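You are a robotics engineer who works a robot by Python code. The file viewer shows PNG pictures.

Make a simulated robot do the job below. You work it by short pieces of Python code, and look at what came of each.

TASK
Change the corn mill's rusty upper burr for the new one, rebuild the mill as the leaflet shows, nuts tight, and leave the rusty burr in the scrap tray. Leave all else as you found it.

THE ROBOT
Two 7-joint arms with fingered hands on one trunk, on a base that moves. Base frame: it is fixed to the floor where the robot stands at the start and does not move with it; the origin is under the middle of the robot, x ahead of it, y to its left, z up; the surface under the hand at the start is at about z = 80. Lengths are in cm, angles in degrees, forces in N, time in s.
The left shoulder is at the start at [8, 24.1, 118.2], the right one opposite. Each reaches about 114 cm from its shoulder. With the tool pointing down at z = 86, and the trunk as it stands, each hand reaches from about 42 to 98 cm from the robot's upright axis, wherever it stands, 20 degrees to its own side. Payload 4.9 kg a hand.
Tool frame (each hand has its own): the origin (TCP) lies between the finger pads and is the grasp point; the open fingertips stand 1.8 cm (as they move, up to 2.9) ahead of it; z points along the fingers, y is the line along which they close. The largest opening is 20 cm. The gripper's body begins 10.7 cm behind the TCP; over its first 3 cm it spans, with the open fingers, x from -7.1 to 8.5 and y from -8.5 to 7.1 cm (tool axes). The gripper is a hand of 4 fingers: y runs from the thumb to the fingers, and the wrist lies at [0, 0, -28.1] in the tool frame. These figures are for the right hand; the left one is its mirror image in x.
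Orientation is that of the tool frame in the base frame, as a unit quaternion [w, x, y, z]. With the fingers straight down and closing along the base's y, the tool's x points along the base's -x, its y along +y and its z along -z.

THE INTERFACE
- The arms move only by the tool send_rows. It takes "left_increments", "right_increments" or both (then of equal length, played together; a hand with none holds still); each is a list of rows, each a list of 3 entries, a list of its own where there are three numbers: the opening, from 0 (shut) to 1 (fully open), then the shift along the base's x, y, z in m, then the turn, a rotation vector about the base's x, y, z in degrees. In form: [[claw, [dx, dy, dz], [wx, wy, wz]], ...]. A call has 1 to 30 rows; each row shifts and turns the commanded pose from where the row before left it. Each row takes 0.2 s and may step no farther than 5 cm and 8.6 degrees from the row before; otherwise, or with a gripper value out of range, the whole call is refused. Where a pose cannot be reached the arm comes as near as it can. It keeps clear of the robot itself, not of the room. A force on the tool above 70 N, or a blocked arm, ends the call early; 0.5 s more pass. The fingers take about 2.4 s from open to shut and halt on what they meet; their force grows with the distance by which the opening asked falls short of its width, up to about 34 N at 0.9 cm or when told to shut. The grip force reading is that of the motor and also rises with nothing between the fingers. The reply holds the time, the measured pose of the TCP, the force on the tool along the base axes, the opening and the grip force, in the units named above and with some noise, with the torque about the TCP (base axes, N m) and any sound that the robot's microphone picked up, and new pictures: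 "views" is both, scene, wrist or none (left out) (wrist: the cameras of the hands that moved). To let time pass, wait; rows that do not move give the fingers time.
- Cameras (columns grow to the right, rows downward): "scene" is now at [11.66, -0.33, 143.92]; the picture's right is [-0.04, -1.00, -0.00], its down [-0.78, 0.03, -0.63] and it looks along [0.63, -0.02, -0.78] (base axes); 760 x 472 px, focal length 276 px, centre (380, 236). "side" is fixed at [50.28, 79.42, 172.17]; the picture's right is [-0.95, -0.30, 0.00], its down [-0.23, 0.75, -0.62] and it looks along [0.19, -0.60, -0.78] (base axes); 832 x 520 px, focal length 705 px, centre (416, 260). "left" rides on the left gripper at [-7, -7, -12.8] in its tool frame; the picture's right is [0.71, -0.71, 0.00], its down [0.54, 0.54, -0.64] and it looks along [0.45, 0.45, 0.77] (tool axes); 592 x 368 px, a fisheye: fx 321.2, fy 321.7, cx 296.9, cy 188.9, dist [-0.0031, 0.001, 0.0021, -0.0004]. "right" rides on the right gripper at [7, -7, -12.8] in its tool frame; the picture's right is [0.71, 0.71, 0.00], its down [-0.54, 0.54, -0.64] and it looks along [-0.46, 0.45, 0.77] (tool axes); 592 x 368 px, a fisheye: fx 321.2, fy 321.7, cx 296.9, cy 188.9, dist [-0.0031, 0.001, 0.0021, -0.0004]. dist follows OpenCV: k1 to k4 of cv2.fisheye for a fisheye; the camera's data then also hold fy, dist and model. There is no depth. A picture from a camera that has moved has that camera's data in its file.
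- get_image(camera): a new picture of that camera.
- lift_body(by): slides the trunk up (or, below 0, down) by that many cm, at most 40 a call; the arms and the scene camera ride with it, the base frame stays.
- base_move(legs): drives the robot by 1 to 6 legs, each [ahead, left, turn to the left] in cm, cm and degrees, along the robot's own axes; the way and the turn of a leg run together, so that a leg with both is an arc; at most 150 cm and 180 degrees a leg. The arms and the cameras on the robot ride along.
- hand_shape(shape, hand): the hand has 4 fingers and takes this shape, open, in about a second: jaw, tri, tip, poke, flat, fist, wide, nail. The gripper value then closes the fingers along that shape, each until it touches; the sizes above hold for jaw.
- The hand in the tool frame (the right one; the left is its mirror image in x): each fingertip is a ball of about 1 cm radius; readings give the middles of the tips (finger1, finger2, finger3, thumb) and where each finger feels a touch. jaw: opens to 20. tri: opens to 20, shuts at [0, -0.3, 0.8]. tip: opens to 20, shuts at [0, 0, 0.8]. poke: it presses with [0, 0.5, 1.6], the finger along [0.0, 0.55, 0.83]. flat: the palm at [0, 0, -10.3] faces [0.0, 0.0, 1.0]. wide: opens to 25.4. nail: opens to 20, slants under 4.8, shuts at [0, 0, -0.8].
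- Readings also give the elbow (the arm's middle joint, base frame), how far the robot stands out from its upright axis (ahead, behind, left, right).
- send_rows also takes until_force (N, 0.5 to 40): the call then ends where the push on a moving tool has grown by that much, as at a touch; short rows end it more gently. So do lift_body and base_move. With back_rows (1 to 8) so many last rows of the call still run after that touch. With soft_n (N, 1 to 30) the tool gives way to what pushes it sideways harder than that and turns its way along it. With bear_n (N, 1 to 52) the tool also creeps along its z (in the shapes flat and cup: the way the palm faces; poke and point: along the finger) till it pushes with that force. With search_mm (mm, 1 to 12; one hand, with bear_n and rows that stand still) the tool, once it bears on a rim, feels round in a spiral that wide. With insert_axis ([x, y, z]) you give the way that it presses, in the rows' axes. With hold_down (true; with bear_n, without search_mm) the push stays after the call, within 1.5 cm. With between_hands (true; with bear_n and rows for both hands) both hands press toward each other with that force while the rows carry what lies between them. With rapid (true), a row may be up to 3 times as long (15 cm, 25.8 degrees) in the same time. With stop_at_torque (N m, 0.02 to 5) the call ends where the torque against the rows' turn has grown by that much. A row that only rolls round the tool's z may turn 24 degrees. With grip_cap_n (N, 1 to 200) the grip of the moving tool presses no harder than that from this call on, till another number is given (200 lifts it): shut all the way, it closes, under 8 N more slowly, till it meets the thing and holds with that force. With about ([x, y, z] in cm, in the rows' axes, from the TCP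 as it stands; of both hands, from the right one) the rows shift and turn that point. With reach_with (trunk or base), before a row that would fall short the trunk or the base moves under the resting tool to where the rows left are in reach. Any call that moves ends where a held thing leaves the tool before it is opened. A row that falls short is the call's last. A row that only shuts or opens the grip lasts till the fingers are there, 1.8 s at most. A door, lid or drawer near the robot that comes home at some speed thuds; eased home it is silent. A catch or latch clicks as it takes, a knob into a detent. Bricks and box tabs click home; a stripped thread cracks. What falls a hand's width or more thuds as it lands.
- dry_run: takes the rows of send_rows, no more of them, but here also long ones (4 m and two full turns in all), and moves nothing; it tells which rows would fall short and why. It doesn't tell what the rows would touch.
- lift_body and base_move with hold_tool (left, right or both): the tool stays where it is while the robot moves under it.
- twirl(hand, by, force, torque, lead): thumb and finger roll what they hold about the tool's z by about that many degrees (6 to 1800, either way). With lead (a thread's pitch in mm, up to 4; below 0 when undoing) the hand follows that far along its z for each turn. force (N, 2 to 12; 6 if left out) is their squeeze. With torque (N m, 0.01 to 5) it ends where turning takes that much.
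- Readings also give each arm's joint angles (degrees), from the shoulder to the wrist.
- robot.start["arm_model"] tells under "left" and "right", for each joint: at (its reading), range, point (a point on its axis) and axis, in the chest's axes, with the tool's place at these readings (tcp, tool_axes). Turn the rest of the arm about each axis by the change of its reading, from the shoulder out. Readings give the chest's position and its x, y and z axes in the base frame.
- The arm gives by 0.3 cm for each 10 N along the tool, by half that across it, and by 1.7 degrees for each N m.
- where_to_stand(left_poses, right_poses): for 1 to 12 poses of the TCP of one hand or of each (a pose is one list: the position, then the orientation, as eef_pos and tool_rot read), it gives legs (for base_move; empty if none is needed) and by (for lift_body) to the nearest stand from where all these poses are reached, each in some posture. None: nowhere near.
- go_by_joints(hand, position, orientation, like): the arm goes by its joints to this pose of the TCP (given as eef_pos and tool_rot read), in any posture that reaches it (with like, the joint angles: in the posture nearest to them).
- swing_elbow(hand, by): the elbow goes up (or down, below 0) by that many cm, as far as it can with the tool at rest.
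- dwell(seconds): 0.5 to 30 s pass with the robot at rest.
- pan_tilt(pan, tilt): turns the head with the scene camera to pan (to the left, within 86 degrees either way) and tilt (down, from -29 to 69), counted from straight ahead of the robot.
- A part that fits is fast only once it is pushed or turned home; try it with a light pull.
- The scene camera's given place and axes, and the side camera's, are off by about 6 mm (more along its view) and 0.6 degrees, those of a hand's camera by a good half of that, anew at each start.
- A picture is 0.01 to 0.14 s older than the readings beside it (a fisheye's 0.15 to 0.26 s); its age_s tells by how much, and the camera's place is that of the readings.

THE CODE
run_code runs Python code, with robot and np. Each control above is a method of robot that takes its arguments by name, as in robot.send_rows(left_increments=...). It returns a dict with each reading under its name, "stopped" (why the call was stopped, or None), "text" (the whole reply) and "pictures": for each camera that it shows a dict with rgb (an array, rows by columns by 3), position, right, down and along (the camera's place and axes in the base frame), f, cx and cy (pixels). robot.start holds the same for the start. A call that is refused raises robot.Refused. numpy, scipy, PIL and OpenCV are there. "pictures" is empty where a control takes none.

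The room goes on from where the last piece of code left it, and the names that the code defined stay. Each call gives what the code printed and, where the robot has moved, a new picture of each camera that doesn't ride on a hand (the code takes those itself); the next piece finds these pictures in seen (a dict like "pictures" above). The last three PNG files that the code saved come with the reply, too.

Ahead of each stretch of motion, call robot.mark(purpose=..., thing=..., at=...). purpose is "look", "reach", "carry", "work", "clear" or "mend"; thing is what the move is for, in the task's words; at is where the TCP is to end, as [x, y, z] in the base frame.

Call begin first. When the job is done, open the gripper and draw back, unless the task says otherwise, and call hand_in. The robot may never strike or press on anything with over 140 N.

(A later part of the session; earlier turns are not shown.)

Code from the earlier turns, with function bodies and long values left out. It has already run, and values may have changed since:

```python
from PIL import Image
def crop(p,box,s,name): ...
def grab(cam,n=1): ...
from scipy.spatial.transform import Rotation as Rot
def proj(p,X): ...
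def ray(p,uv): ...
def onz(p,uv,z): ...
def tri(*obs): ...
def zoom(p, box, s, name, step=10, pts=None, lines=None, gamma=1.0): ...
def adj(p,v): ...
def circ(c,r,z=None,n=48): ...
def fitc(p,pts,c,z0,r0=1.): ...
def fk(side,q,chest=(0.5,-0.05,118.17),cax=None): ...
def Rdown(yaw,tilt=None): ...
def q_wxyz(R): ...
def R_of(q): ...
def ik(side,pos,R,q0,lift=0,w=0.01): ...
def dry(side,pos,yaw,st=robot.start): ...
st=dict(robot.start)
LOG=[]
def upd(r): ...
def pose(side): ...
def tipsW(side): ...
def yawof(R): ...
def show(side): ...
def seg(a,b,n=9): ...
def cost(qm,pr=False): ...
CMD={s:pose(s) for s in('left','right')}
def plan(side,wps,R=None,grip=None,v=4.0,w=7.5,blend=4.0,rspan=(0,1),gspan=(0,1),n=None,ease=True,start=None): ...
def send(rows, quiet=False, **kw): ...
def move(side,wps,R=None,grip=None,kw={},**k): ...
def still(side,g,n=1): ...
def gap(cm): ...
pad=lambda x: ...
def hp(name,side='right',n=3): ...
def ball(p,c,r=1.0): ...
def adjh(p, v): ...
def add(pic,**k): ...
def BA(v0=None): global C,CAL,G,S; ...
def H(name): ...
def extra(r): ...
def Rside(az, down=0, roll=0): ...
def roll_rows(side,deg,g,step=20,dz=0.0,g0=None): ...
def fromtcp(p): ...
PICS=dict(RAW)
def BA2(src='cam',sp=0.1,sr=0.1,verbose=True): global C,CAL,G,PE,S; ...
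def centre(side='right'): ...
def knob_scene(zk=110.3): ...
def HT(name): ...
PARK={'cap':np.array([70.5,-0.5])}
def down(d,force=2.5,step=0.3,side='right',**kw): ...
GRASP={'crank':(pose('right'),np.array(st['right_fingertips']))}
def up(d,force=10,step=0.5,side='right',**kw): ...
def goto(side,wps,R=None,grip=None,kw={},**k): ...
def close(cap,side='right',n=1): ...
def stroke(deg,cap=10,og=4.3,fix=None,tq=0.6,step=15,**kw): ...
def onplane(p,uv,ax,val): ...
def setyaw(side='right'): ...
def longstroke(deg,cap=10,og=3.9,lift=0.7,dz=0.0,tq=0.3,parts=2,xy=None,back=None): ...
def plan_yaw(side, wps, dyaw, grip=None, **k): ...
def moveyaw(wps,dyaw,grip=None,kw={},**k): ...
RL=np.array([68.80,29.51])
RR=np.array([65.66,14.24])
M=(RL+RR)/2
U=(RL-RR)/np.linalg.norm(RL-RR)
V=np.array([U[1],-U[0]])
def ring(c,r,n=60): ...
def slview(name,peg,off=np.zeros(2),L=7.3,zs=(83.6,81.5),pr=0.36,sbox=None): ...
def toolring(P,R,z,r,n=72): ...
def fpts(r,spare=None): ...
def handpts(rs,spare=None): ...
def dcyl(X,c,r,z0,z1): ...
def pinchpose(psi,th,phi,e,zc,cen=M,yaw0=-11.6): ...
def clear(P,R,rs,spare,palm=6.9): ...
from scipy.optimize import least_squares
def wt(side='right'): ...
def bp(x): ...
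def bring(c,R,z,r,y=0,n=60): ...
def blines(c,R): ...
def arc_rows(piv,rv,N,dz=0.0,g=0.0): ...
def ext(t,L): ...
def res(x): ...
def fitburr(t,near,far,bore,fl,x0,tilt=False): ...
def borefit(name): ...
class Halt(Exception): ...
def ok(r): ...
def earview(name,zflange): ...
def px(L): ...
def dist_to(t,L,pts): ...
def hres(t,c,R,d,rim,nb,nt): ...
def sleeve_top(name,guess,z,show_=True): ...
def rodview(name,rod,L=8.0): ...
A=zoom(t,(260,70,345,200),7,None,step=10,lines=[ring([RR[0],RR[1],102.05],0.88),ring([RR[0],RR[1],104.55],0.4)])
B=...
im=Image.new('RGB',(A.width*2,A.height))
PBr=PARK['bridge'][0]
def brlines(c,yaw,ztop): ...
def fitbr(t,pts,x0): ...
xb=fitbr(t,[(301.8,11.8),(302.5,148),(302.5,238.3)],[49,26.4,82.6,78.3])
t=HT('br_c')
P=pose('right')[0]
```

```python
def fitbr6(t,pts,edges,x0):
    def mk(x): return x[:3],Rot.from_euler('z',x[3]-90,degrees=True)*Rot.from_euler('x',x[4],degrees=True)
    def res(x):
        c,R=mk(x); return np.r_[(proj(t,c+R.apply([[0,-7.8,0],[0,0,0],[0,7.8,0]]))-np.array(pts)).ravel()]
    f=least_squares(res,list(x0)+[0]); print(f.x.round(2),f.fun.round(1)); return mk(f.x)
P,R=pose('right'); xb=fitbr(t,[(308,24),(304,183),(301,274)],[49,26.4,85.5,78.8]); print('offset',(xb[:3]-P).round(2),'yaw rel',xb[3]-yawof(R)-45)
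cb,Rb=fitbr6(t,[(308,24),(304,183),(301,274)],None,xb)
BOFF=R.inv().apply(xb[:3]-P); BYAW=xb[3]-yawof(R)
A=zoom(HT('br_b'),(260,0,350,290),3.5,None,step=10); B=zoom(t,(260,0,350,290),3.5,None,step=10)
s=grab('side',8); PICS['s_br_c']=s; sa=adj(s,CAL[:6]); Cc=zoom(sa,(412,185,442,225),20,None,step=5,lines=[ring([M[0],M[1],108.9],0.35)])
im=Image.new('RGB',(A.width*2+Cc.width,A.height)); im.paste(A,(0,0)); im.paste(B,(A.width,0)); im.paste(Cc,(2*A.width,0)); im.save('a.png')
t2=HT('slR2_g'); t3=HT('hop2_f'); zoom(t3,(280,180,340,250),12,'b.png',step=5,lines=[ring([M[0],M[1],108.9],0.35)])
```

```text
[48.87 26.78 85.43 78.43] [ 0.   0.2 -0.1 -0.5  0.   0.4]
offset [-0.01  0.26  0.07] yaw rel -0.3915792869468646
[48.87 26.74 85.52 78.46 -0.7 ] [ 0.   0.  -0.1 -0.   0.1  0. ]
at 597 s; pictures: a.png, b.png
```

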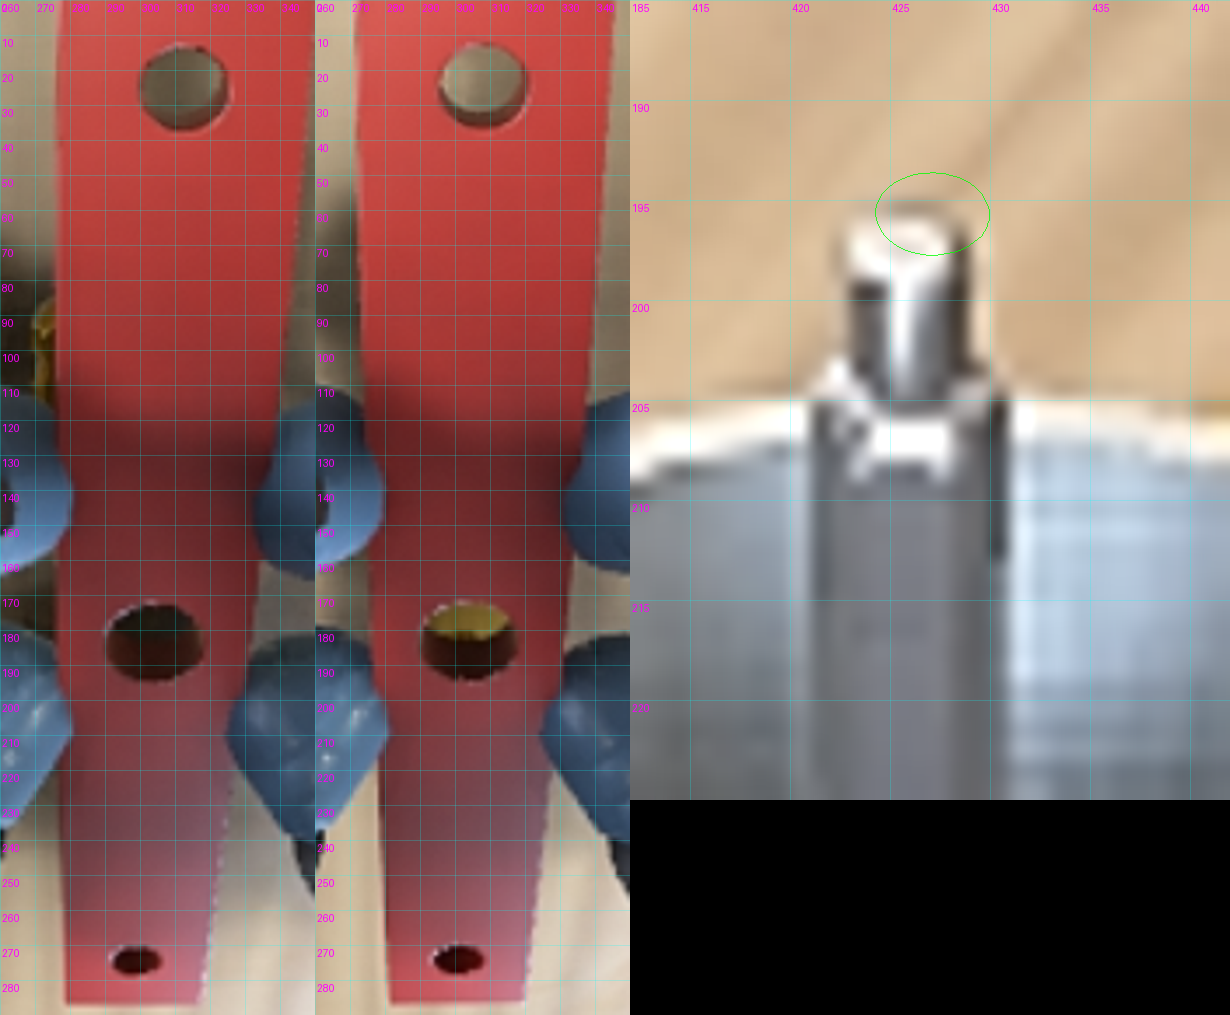

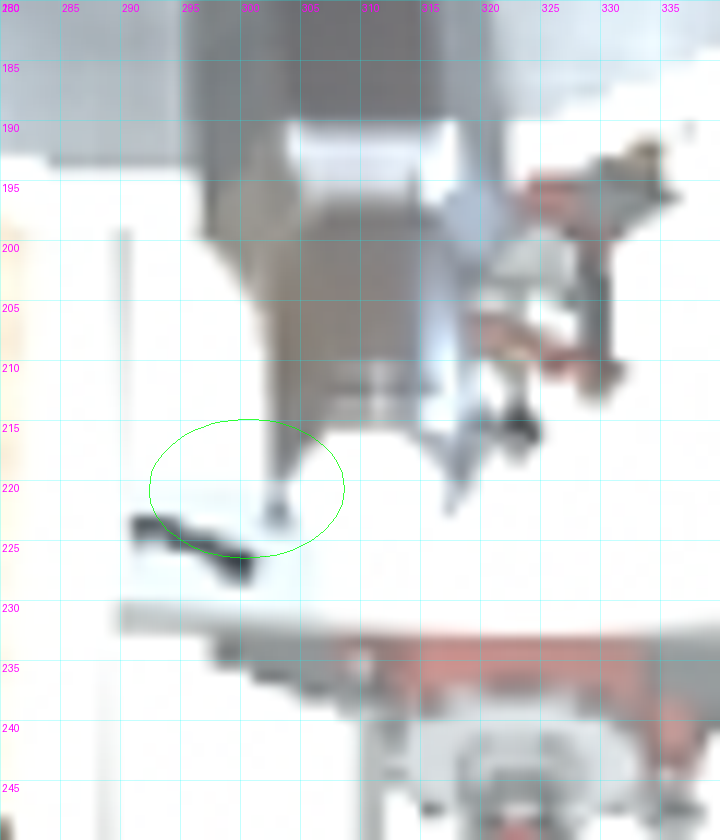

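```python
Rm=Rdown(78.4-BYAW); off=Rm.apply(BOFF); ST=np.array([M[0],M[1]])+0.33*U[:2]+0.1*V[:2]; tg=ST-off[:2]; print(tg.round(2),yawof(Rm))
try:
    P=CMD['right'][0]
    r=ok(move('right',[[P[0]+1,P[1],104],[58,24.5,115],[tg[0],tg[1],114],[tg[0],tg[1],110.4]],Rm,blend=[7,5,2],v=3.0))
    assert st['right_wrist_force'][2]<-2
except Halt as e: print('HALT',e)
def brview(name):
    hp(name); t=HT(name); P,R=pose('right'); s=grab('side',6); PICS['s_'+name]=s; sa=adj(s,CAL[:6]); zt=P[2]+0.1
    ln=[ring([RR[0],RR[1],104.55],0.4),ring([RR[0],RR[1],zt],0.5),ring([RL[0],RL[1],zt],0.5),ring([RL[0],RL[1],104.55],0.4),ring([M[0],M[1],zt],0.725),ring([M[0],M[1],108.9],0.35)]
    A=zoom(t,(275,0,340,45),9,None,step=5,lines=ln); B=zoom(t,(275,145,340,215),9,None,step=5,lines=ln); D=zoom(t,(275,255,340,295),9,None,step=5,lines=ln)
    u,v=proj(sa,[[RL[0],RL[1],104.55]])[0]
    Cc=zoom(sa,(u-16,v-42,u+16,v+24),14,None,step=5,lines=ln+[np.array([[RL[0],RL[1],z] for z in (100,111)])])
    im=Image.new('RGB',(585+448+585,1035)); im.paste(A,(0,0)); im.paste(B,(0,405)); im.paste(Cc,(585,0)); im.paste(D,(585+448,0)); im.save('a.png')
    print('hand',proj(t,[[RR[0],RR[1],104.55],[RR[0],RR[1],zt],[M[0],M[1],zt],[RL[0],RL[1],zt]]).round(1).tolist(),'side',proj(sa,[[RL[0],RL[1],104.55],[RL[0],RL[1],zt]]).round(1).tolist())
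brview('br_d')
```

```text
[67.4  21.92] 33.79157928694687
right t 601.5 pos [ 67.3   22.12 110.24] yaw 33.8 z [-0.006  0.    -1.   ] F [-0.3, 0.0, -3.5] T [-0.03, 0.03, 0.0] gap 4.11 grip 16.1 stop None
   tips [[2.71, 0.22, 0.71], [0.1, 2.84, 0.48], [-2.66, -0.19, 0.78], [-0.08, -2.79, 0.66]] q [-3.8, 91.1, -84.9, 71.4, 89.5, -95.2, -48.5] {'right_touch': [[2.24, -0.18, 0.71], [-0.27, 2.36, 0.6], [-2.15, 0.16, 0.66], [0.53, -2.24, 0.72]]}
   cmd-meas [ 0.1  -0.2   0.16]
    ["right joints allow a turn about the tool's z of: [220.0, -120.0]"]
hand [[303.1, -0.8], [307.5, 12.2], [303.4, 174.8], [300.5, 270.0]] side [[396.4, 261.1], [395.6, 229.8]]
at 602 s; pictures: scene, side, a.png
```

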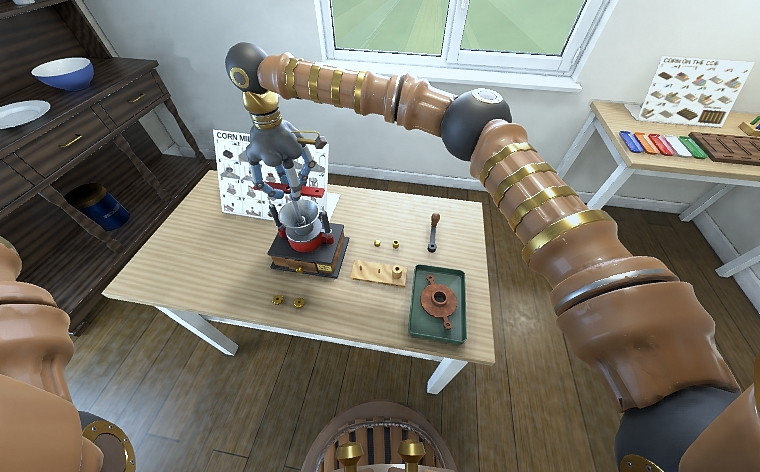

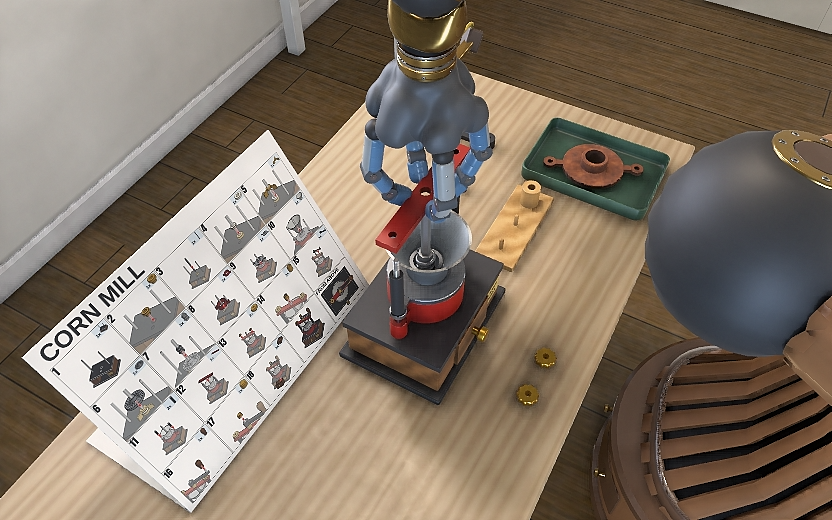

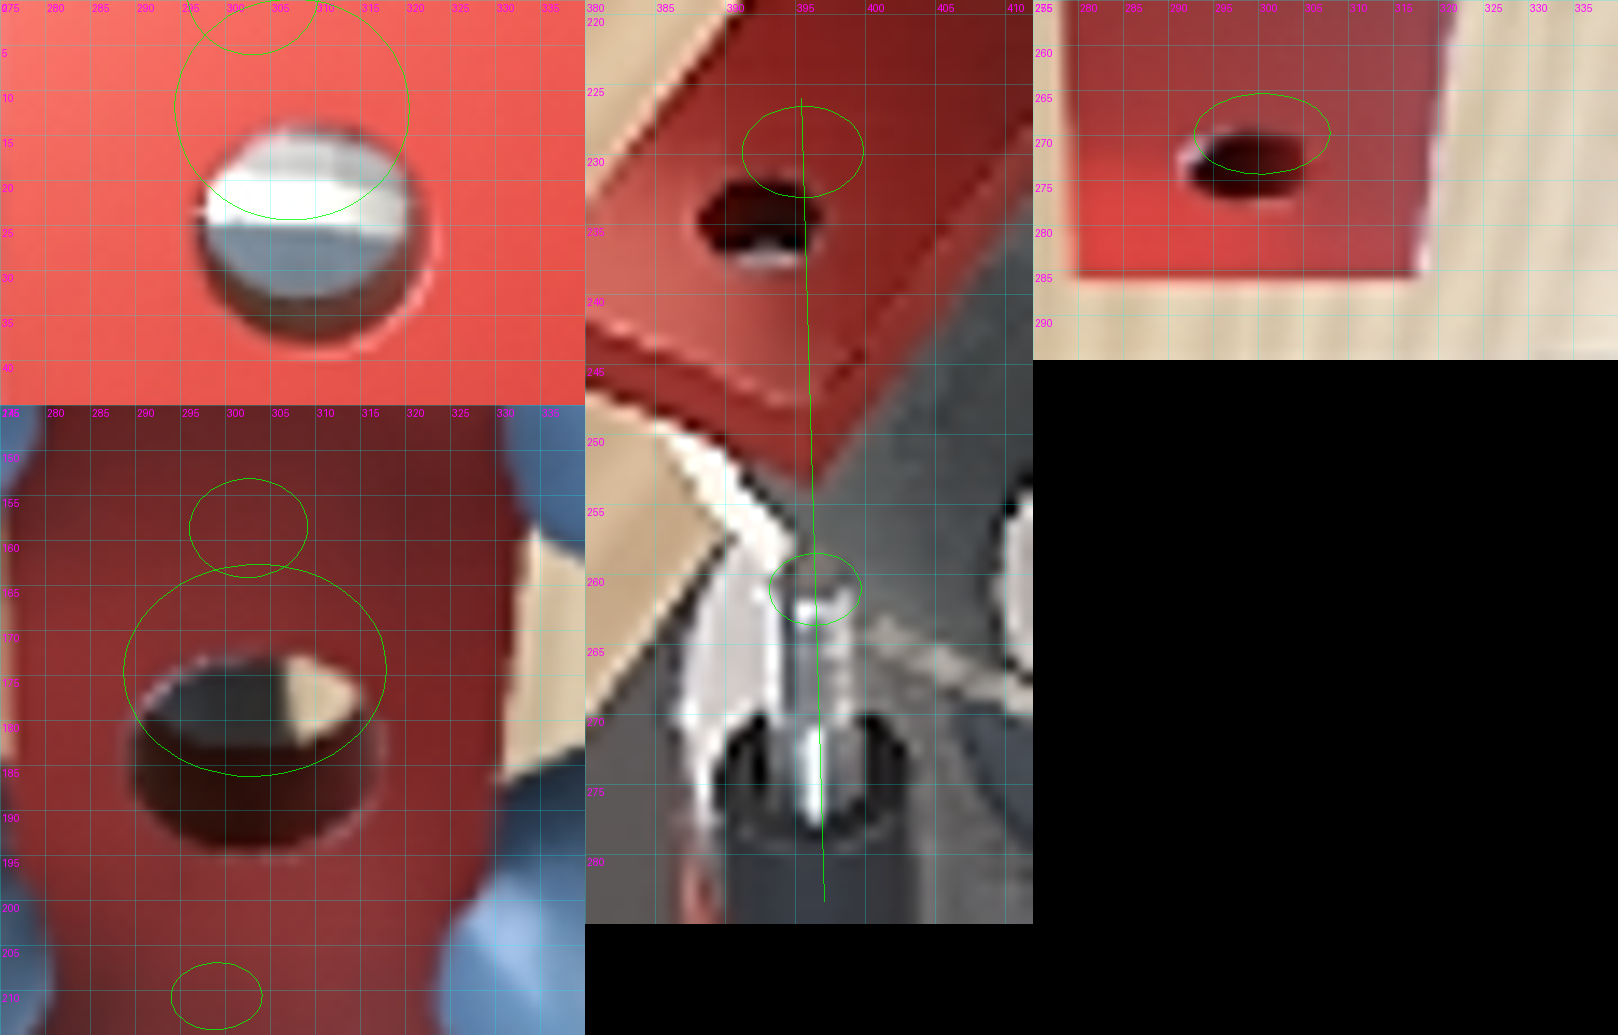

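```python
d=-0.2*U[:2]+0.08*V[:2]; P=pose('right')[0]
Rn=Rot.from_euler('z',0.8,degrees=True)*CMD['right'][1]
CMD['right']=(P,CMD['right'][1])
r=move('right',[[P[0]+d[0],P[1]+d[1],P[2]-0.3]],Rn,n=2,kw=dict(quiet=True))
r=down(1.3,force=2.5,step=0.25)
brview('br_e')
```

```text
right t 604.1 pos [ 67.51  21.86 108.68] yaw 34.2 z [-0.005 -0.004 -1.   ] F [-0.5, -0.2, -4.6] T [-0.02, 0.02, 0.01] gap 4.11 grip 16.2 stop None
   tips [[2.71, 0.22, 0.71], [0.1, 2.84, 0.48], [-2.66, -0.19, 0.78], [-0.08, -2.79, 0.66]] q [-3.6, 89.9, -85.3, 71.4, 88.5, -94.5, -49.3] {'right_touch': [[2.31, -0.19, 0.75], [-0.29, 2.41, 0.55], [-2.15, 0.17, 0.68], [0.43, -2.25, 0.71]]}
   cmd-meas [-0.17  0.05 -0.04]
    ["right joints allow a turn about the tool's z of: [220.0, -120.0]"]
hand [[310.1, 6.2], [315.3, 17.5], [308.4, 178.3], [303.5, 272.2]] side [[396.4, 261.1], [395.8, 238.6]]
at 604 s; pictures: scene, side, a.png
```

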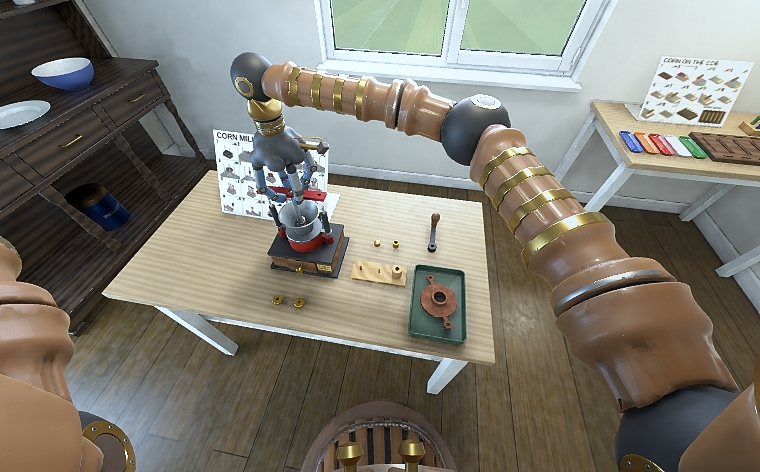

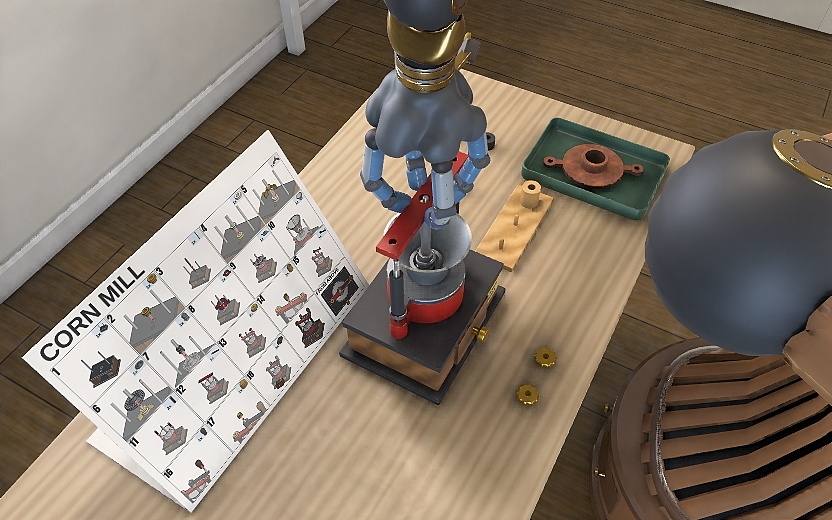

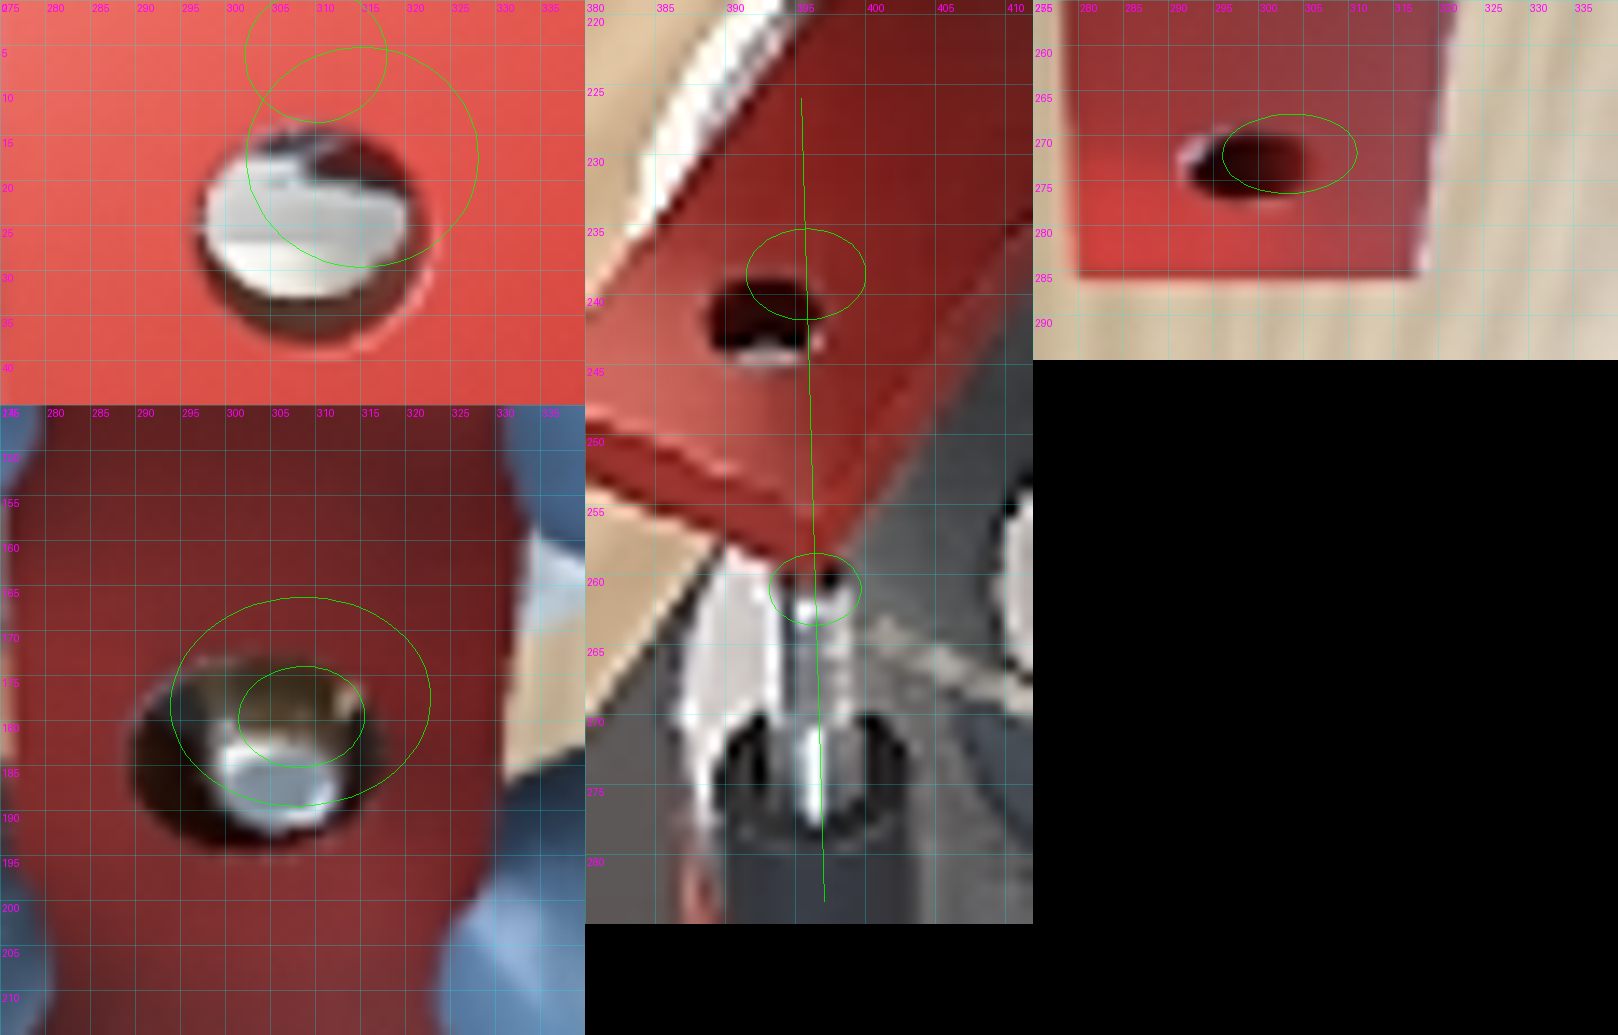

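```python
try:
    P=pose('right')[0]; CMD['right']=(P,CMD['right'][1]); d=-0.13*V[:2]+0.1*U[:2]
    r=ok(move('right',[[P[0]+d[0],P[1]+d[1],P[2]]],Rot.from_euler('z',0.4,degrees=True)*CMD['right'][1],n=1,kw=dict(quiet=True)))
    r=ok(down(1.5,force=3.5,step=0.25))
    d2=-0.27*V[:2]-0.33*U[:2]
    r=ok(move('right',[[P[0]+d2[0],P[1]+d2[1],105.85]],v=0.4,kw=dict(until_force=4)))
except Halt as e: print('HALT',e)
brview('br_f')
```

```text
right t 606.5 pos [ 67.25  21.86 107.02] yaw 35.0 z [-0.003  0.001 -1.   ] F [0.0, 0.1, -3.3] T [-0.03, 0.01, 0.01] gap 4.11 grip 15.7 stop None
   tips [[2.71, 0.22, 0.71], [0.1, 2.84, 0.48], [-2.66, -0.19, 0.78], [-0.08, -2.79, 0.66]] q [-3.4, 88.7, -85.7, 72.2, 87.3, -93.6, -49.7] {'right_touch': [[2.33, -0.18, 0.63], [-0.31, 2.38, 0.61], [-2.21, 0.17, 0.63], [0.51, -2.31, 0.73]]}
   cmd-meas [0.15 0.12 0.16]
    ["right joints allow a turn about the tool's z of: [220.0, -120.0]"]
right t 608.2 pos [ 67.07  21.6  105.81] yaw 35.0 z [-0.003  0.001 -1.   ] F [-0.1, 0.4, -3.4] T [-0.01, 0.0, 0.01] gap 4.11 grip 16.1 stop None
   tips [[2.71, 0.22, 0.71], [0.1, 2.84, 0.48], [-2.66, -0.19, 0.78], [-0.08, -2.79, 0.66]] q [-2.8, 87.9, -86.7, 73.2, 86.9, -92.4, -49.3] {'right_touch': [[2.34, -0.19, 0.69], [-0.34, 2.44, 0.59], [-2.14, 0.2, 0.66], [0.53, -2.33, 0.72]]}
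   cmd-meas [ 0.11 -0.01  0.04]
    ["right joints allow a turn about the tool's z of: [220.0, -120.0]"]
hand [[306.8, 20.6], [308.1, 25.9], [300.6, 183.6], [296.0, 274.6]] side [[396.4, 261.1], [396.2, 254.0]]
at 608 s; pictures: scene, side, a.png
```

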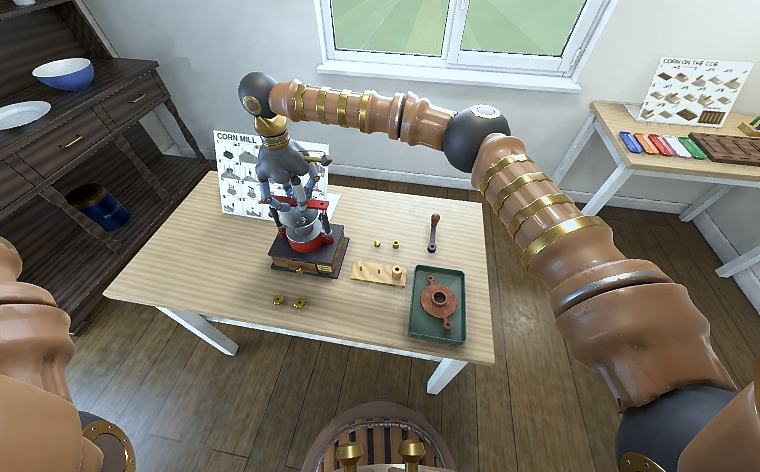

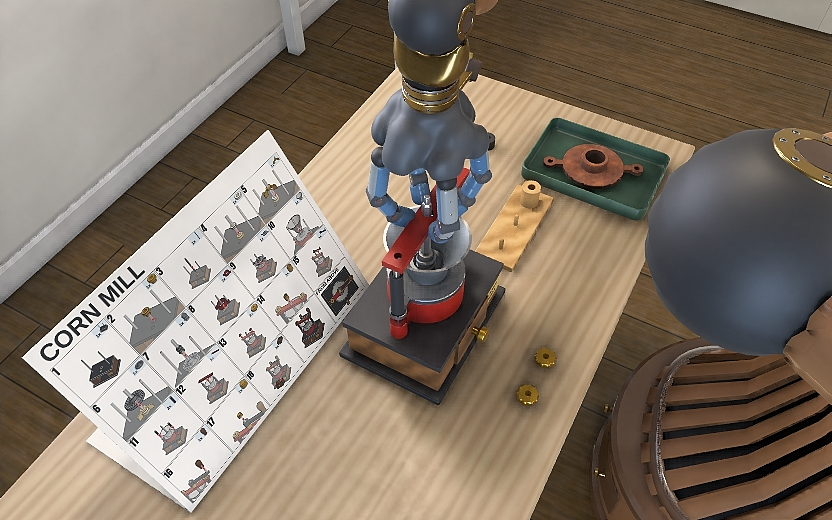

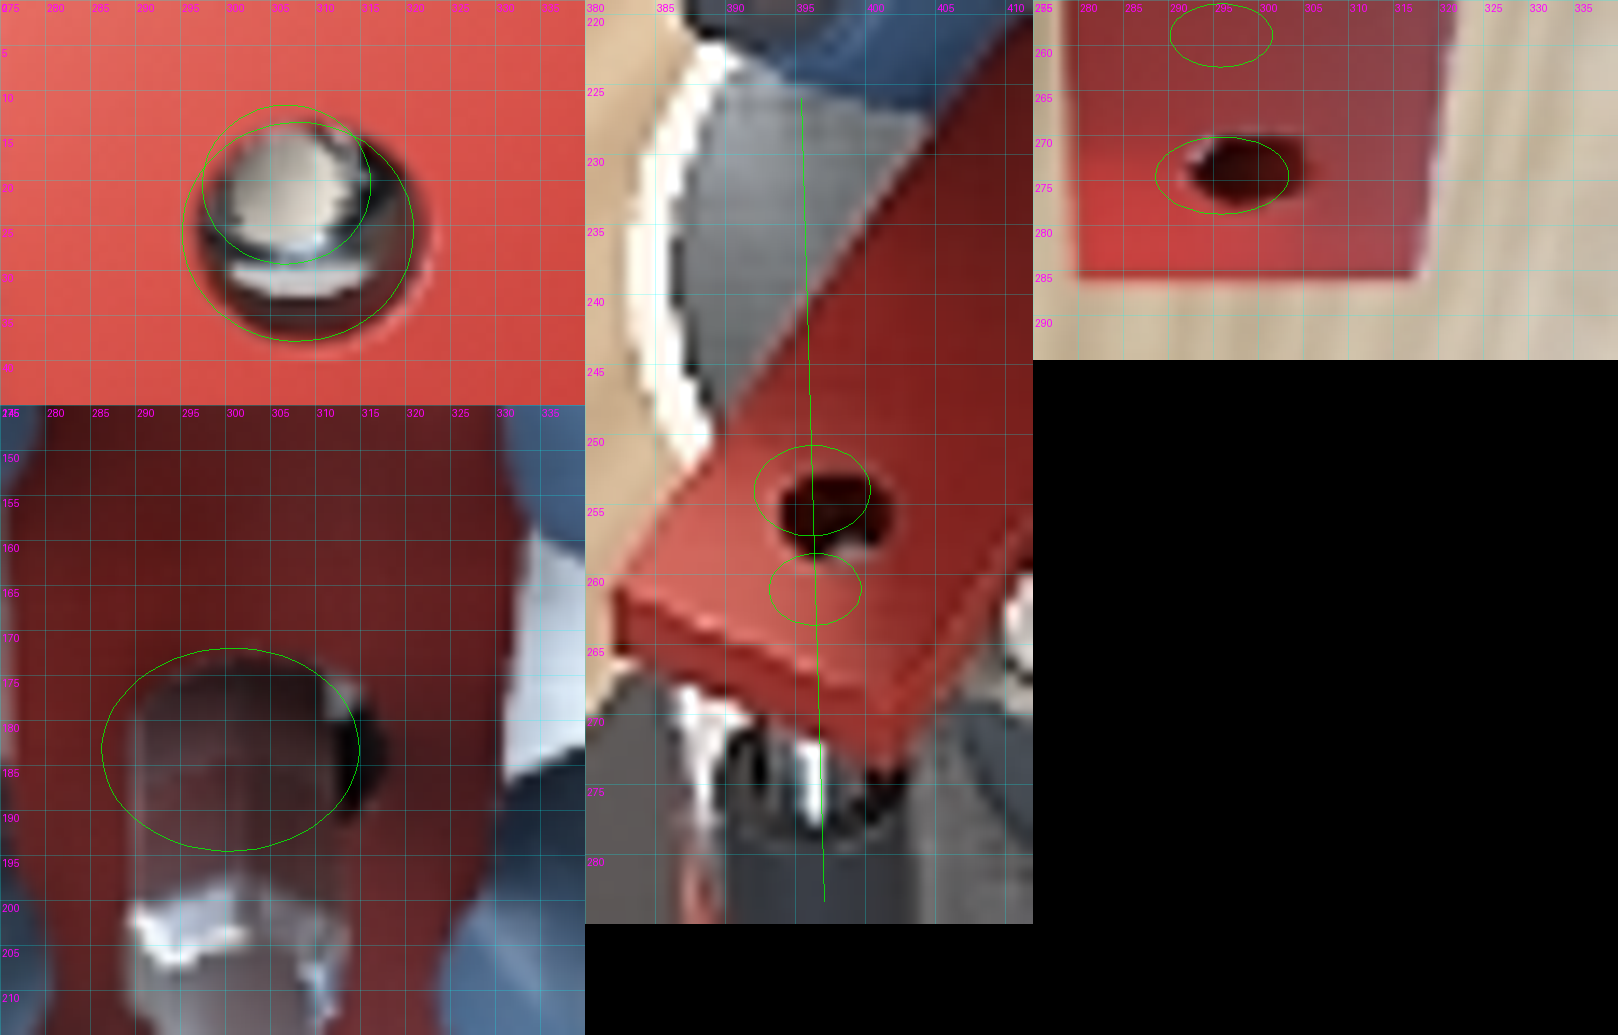

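```python
try:
    d=0.11*V[:2]; P=CMD['right'][0]
    r=ok(move('right',[[P[0]+d[0],P[1]+d[1],P[2]-0.1]],Rot.from_euler('z',-0.4,degrees=True)*CMD['right'][1],n=1,kw=dict(quiet=True)))
    r=down(3.4,force=3.5,step=0.2); wt()
except Halt as e: print('HALT',e)
brview('br_g')
```

```text
right t 610.3 pos [ 67.19  21.56 105.48] yaw 34.8 z [-0.001  0.01  -1.   ] F [-0.7, -1.9, 0.1] T [0.19, -0.07, 0.04] gap 4.15 grip 16.0 stop stopped in row 4 (right hand): the force on the tool changed by as much as was asked; the commanded pose now lies on the row's line, as far along as the tool got
   tips [[2.71, 0.22, 0.71], [0.25, 2.8, 0.66], [-2.53, -0.24, 0.61], [-0.08, -2.79, 0.66]] q [-2.4, 87.4, -86.6, 73.5, 86.5, -91.8, -49.0] {'right_touch': [[2.27, -0.17, 0.61], [-0.31, 2.25, 0.59], [-2.08, 0.2, 0.59], [0.5, -2.27, 0.68]]}
   cmd-meas [0. 0. 0.]
    ["right joints allow a turn about the tool's z of: [220.0, -120.0]", "stopped in row 4 (right hand): the force on the tool changed by as much as was asked; the commanded pose now lies on the row's line, as far along as the tool got"]
tips [[64.84, 20.2, 104.76], [65.39, 23.72, 104.84], [69.4, 22.81, 104.88], [68.85, 19.32, 104.8]]
touch [[65.42, 20.13, 104.86], [66.16, 23.59, 104.91], [68.78, 22.92, 104.9], [68.07, 19.42, 104.78]]
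hand [[309.5, 22.2], [310.7, 26.6], [303.1, 183.9], [298.3, 273.9]] side [[396.4, 261.1], [396.3, 255.8]]
at 610 s; pictures: scene, side, a.png
```

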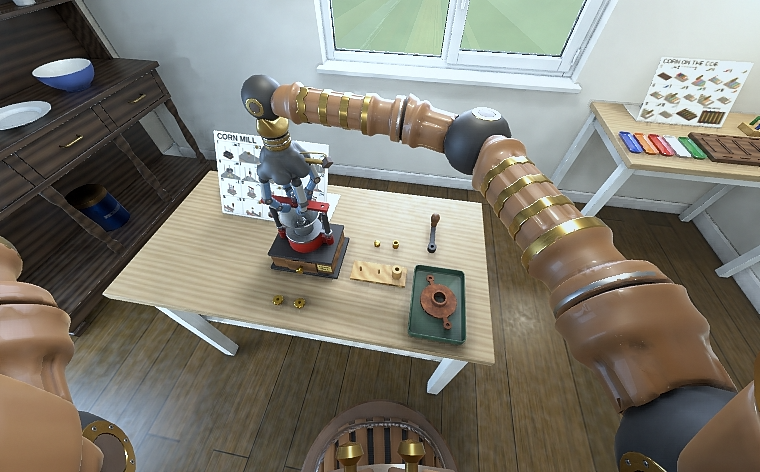

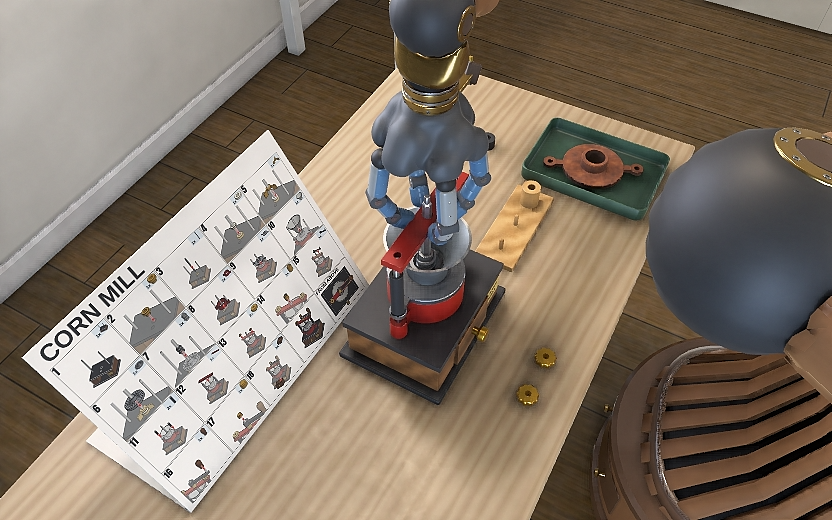

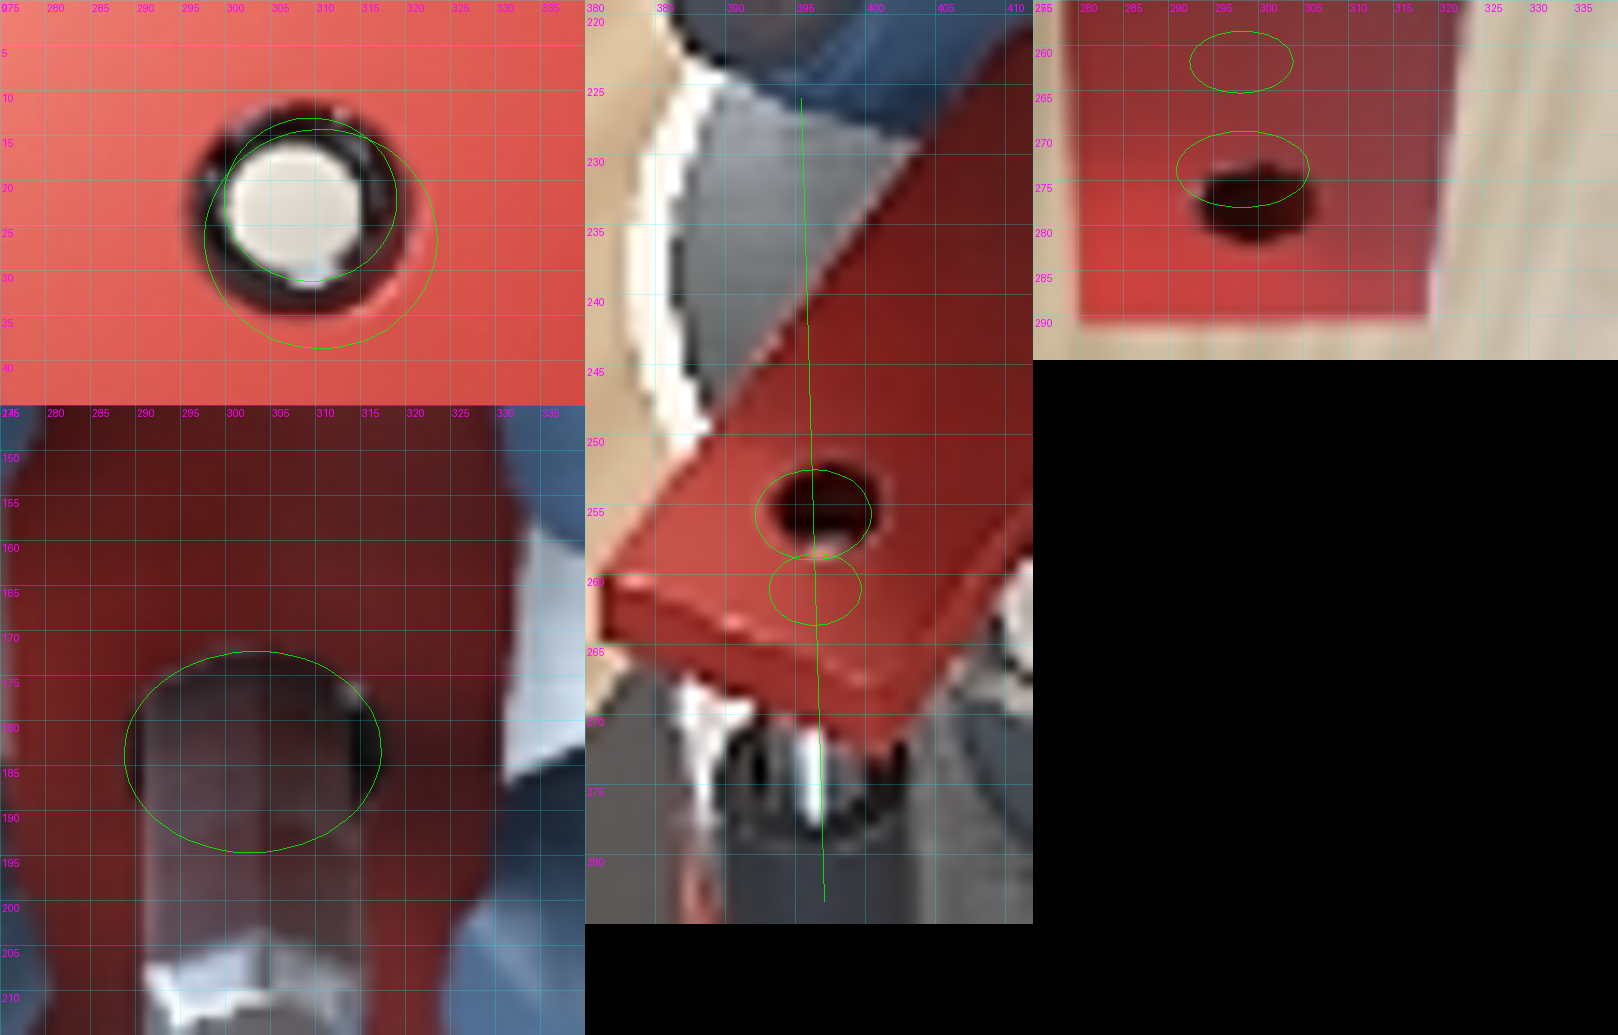

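```python
import inspect
show('right'); print(CMD['right'][0], yawof(CMD['right'][1]))
brview('br_x0')
s=grab('side',4); zoom(s,(300,120,620,400),3,'b.png',step=0)
```

```text
right t 610.3 pos [ 67.19  21.56 105.48] yaw 34.8 z [-0.001  0.01  -1.   ] F [-0.7, -1.9, 0.1] T [0.19, -0.07, 0.04] gap 4.15 grip 16.0 stop stopped in row 4 (right hand): the force on the tool changed by as much as was asked; the commanded pose now lies on the row's line, as far along as the tool got
   tips [[2.71, 0.22, 0.71], [0.25, 2.8, 0.66], [-2.53, -0.24, 0.61], [-0.08, -2.79, 0.66]] q [-2.4, 87.4, -86.6, 73.5, 86.5, -91.8, -49.0] {'right_touch': [[2.27, -0.17, 0.61], [-0.31, 2.25, 0.59], [-2.08, 0.2, 0.59], [0.5, -2.27, 0.68]]}
[ 67.19  21.56 105.48] 34.80251992134503
hand [[309.5, 22.2], [310.7, 26.6], [303.1, 183.9], [298.3, 273.9]] side [[396.4, 261.1], [396.3, 255.8]]
at 610 s; pictures: a.png, b.png
```

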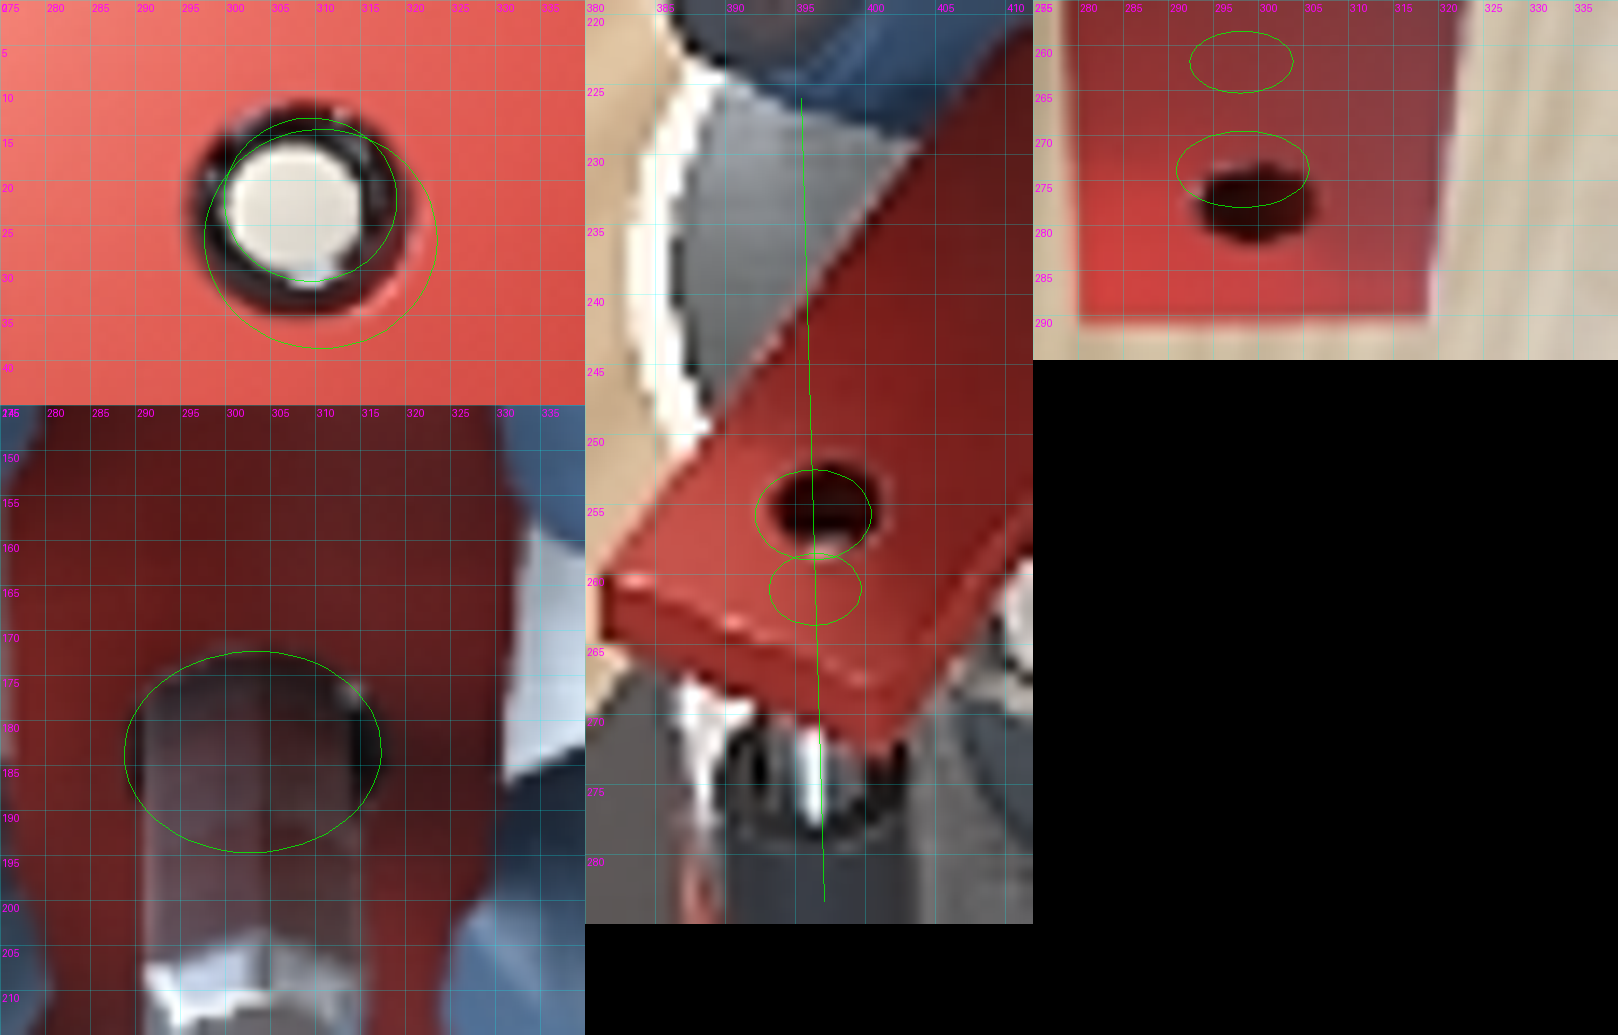

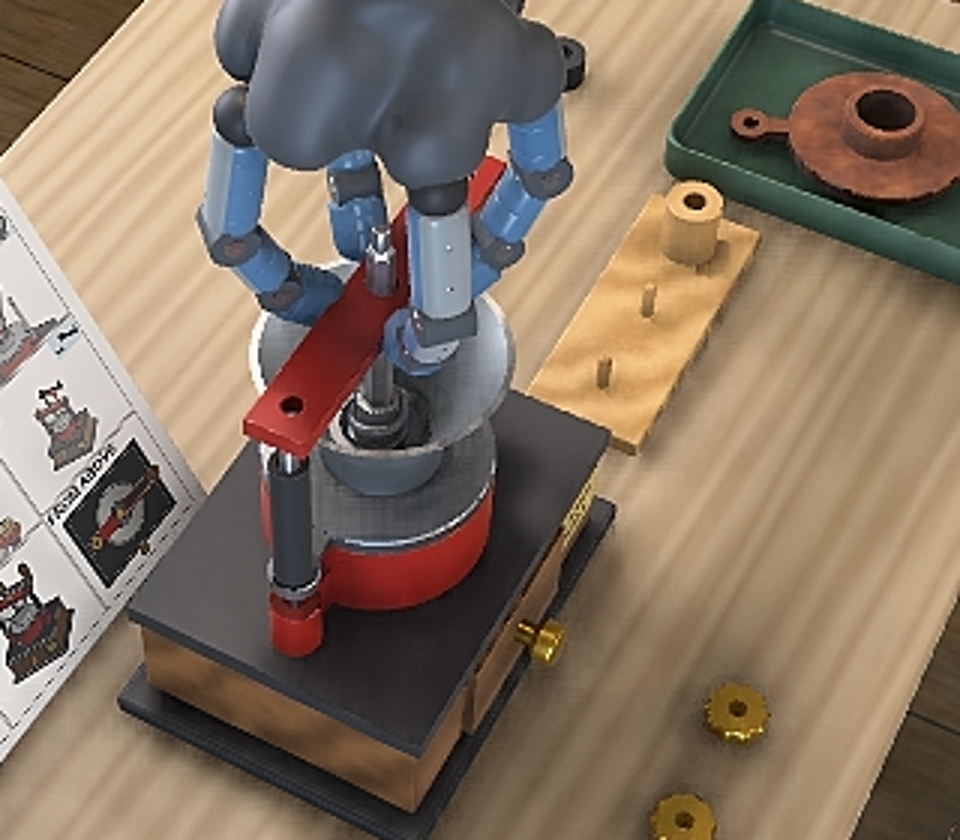

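```python
robot.mark(purpose='carry',thing='bridge',at=[67.22,21.58,102.9])
setyaw()
try:
    ok(up(0.3,force=8,step=0.3,quiet=True))
    piv=np.array([RR[0],RR[1],105.5])
    ok(send({'right':arc_rows(piv,[0,0,-0.45],1)+still('right',0.0,1)}))
except Halt as e: print('HALT',e)
brview('br_x1')
```

```text
right t 612.0 pos [ 67.24  21.53 105.63] yaw 34.2 z [-0.001 -0.002 -1.   ] F [-0.2, 0.4, -3.4] T [0.0, -0.05, 0.01] gap 4.15 grip 15.9 stop None
   tips [[2.71, 0.22, 0.71], [0.13, 2.82, 0.62], [-2.61, -0.25, 0.67], [-0.08, -2.79, 0.66]] q [-2.8, 87.6, -86.5, 72.9, 86.7, -92.5, -48.7] {'right_touch': [[2.31, -0.17, 0.72], [-0.28, 2.47, 0.6], [-2.19, 0.25, 0.67], [0.52, -2.31, 0.72]]}
   cmd-meas [0.01 0.02 0.15]
    ["right joints allow a turn about the tool's z of: [220.0, -120.0]"]
hand [[308.7, 22.0], [309.9, 26.6], [304.2, 184.2], [300.4, 275.3]] side [[396.4, 261.1], [396.3, 255.0]]
at 612 s; pictures: scene, side, a.png
```

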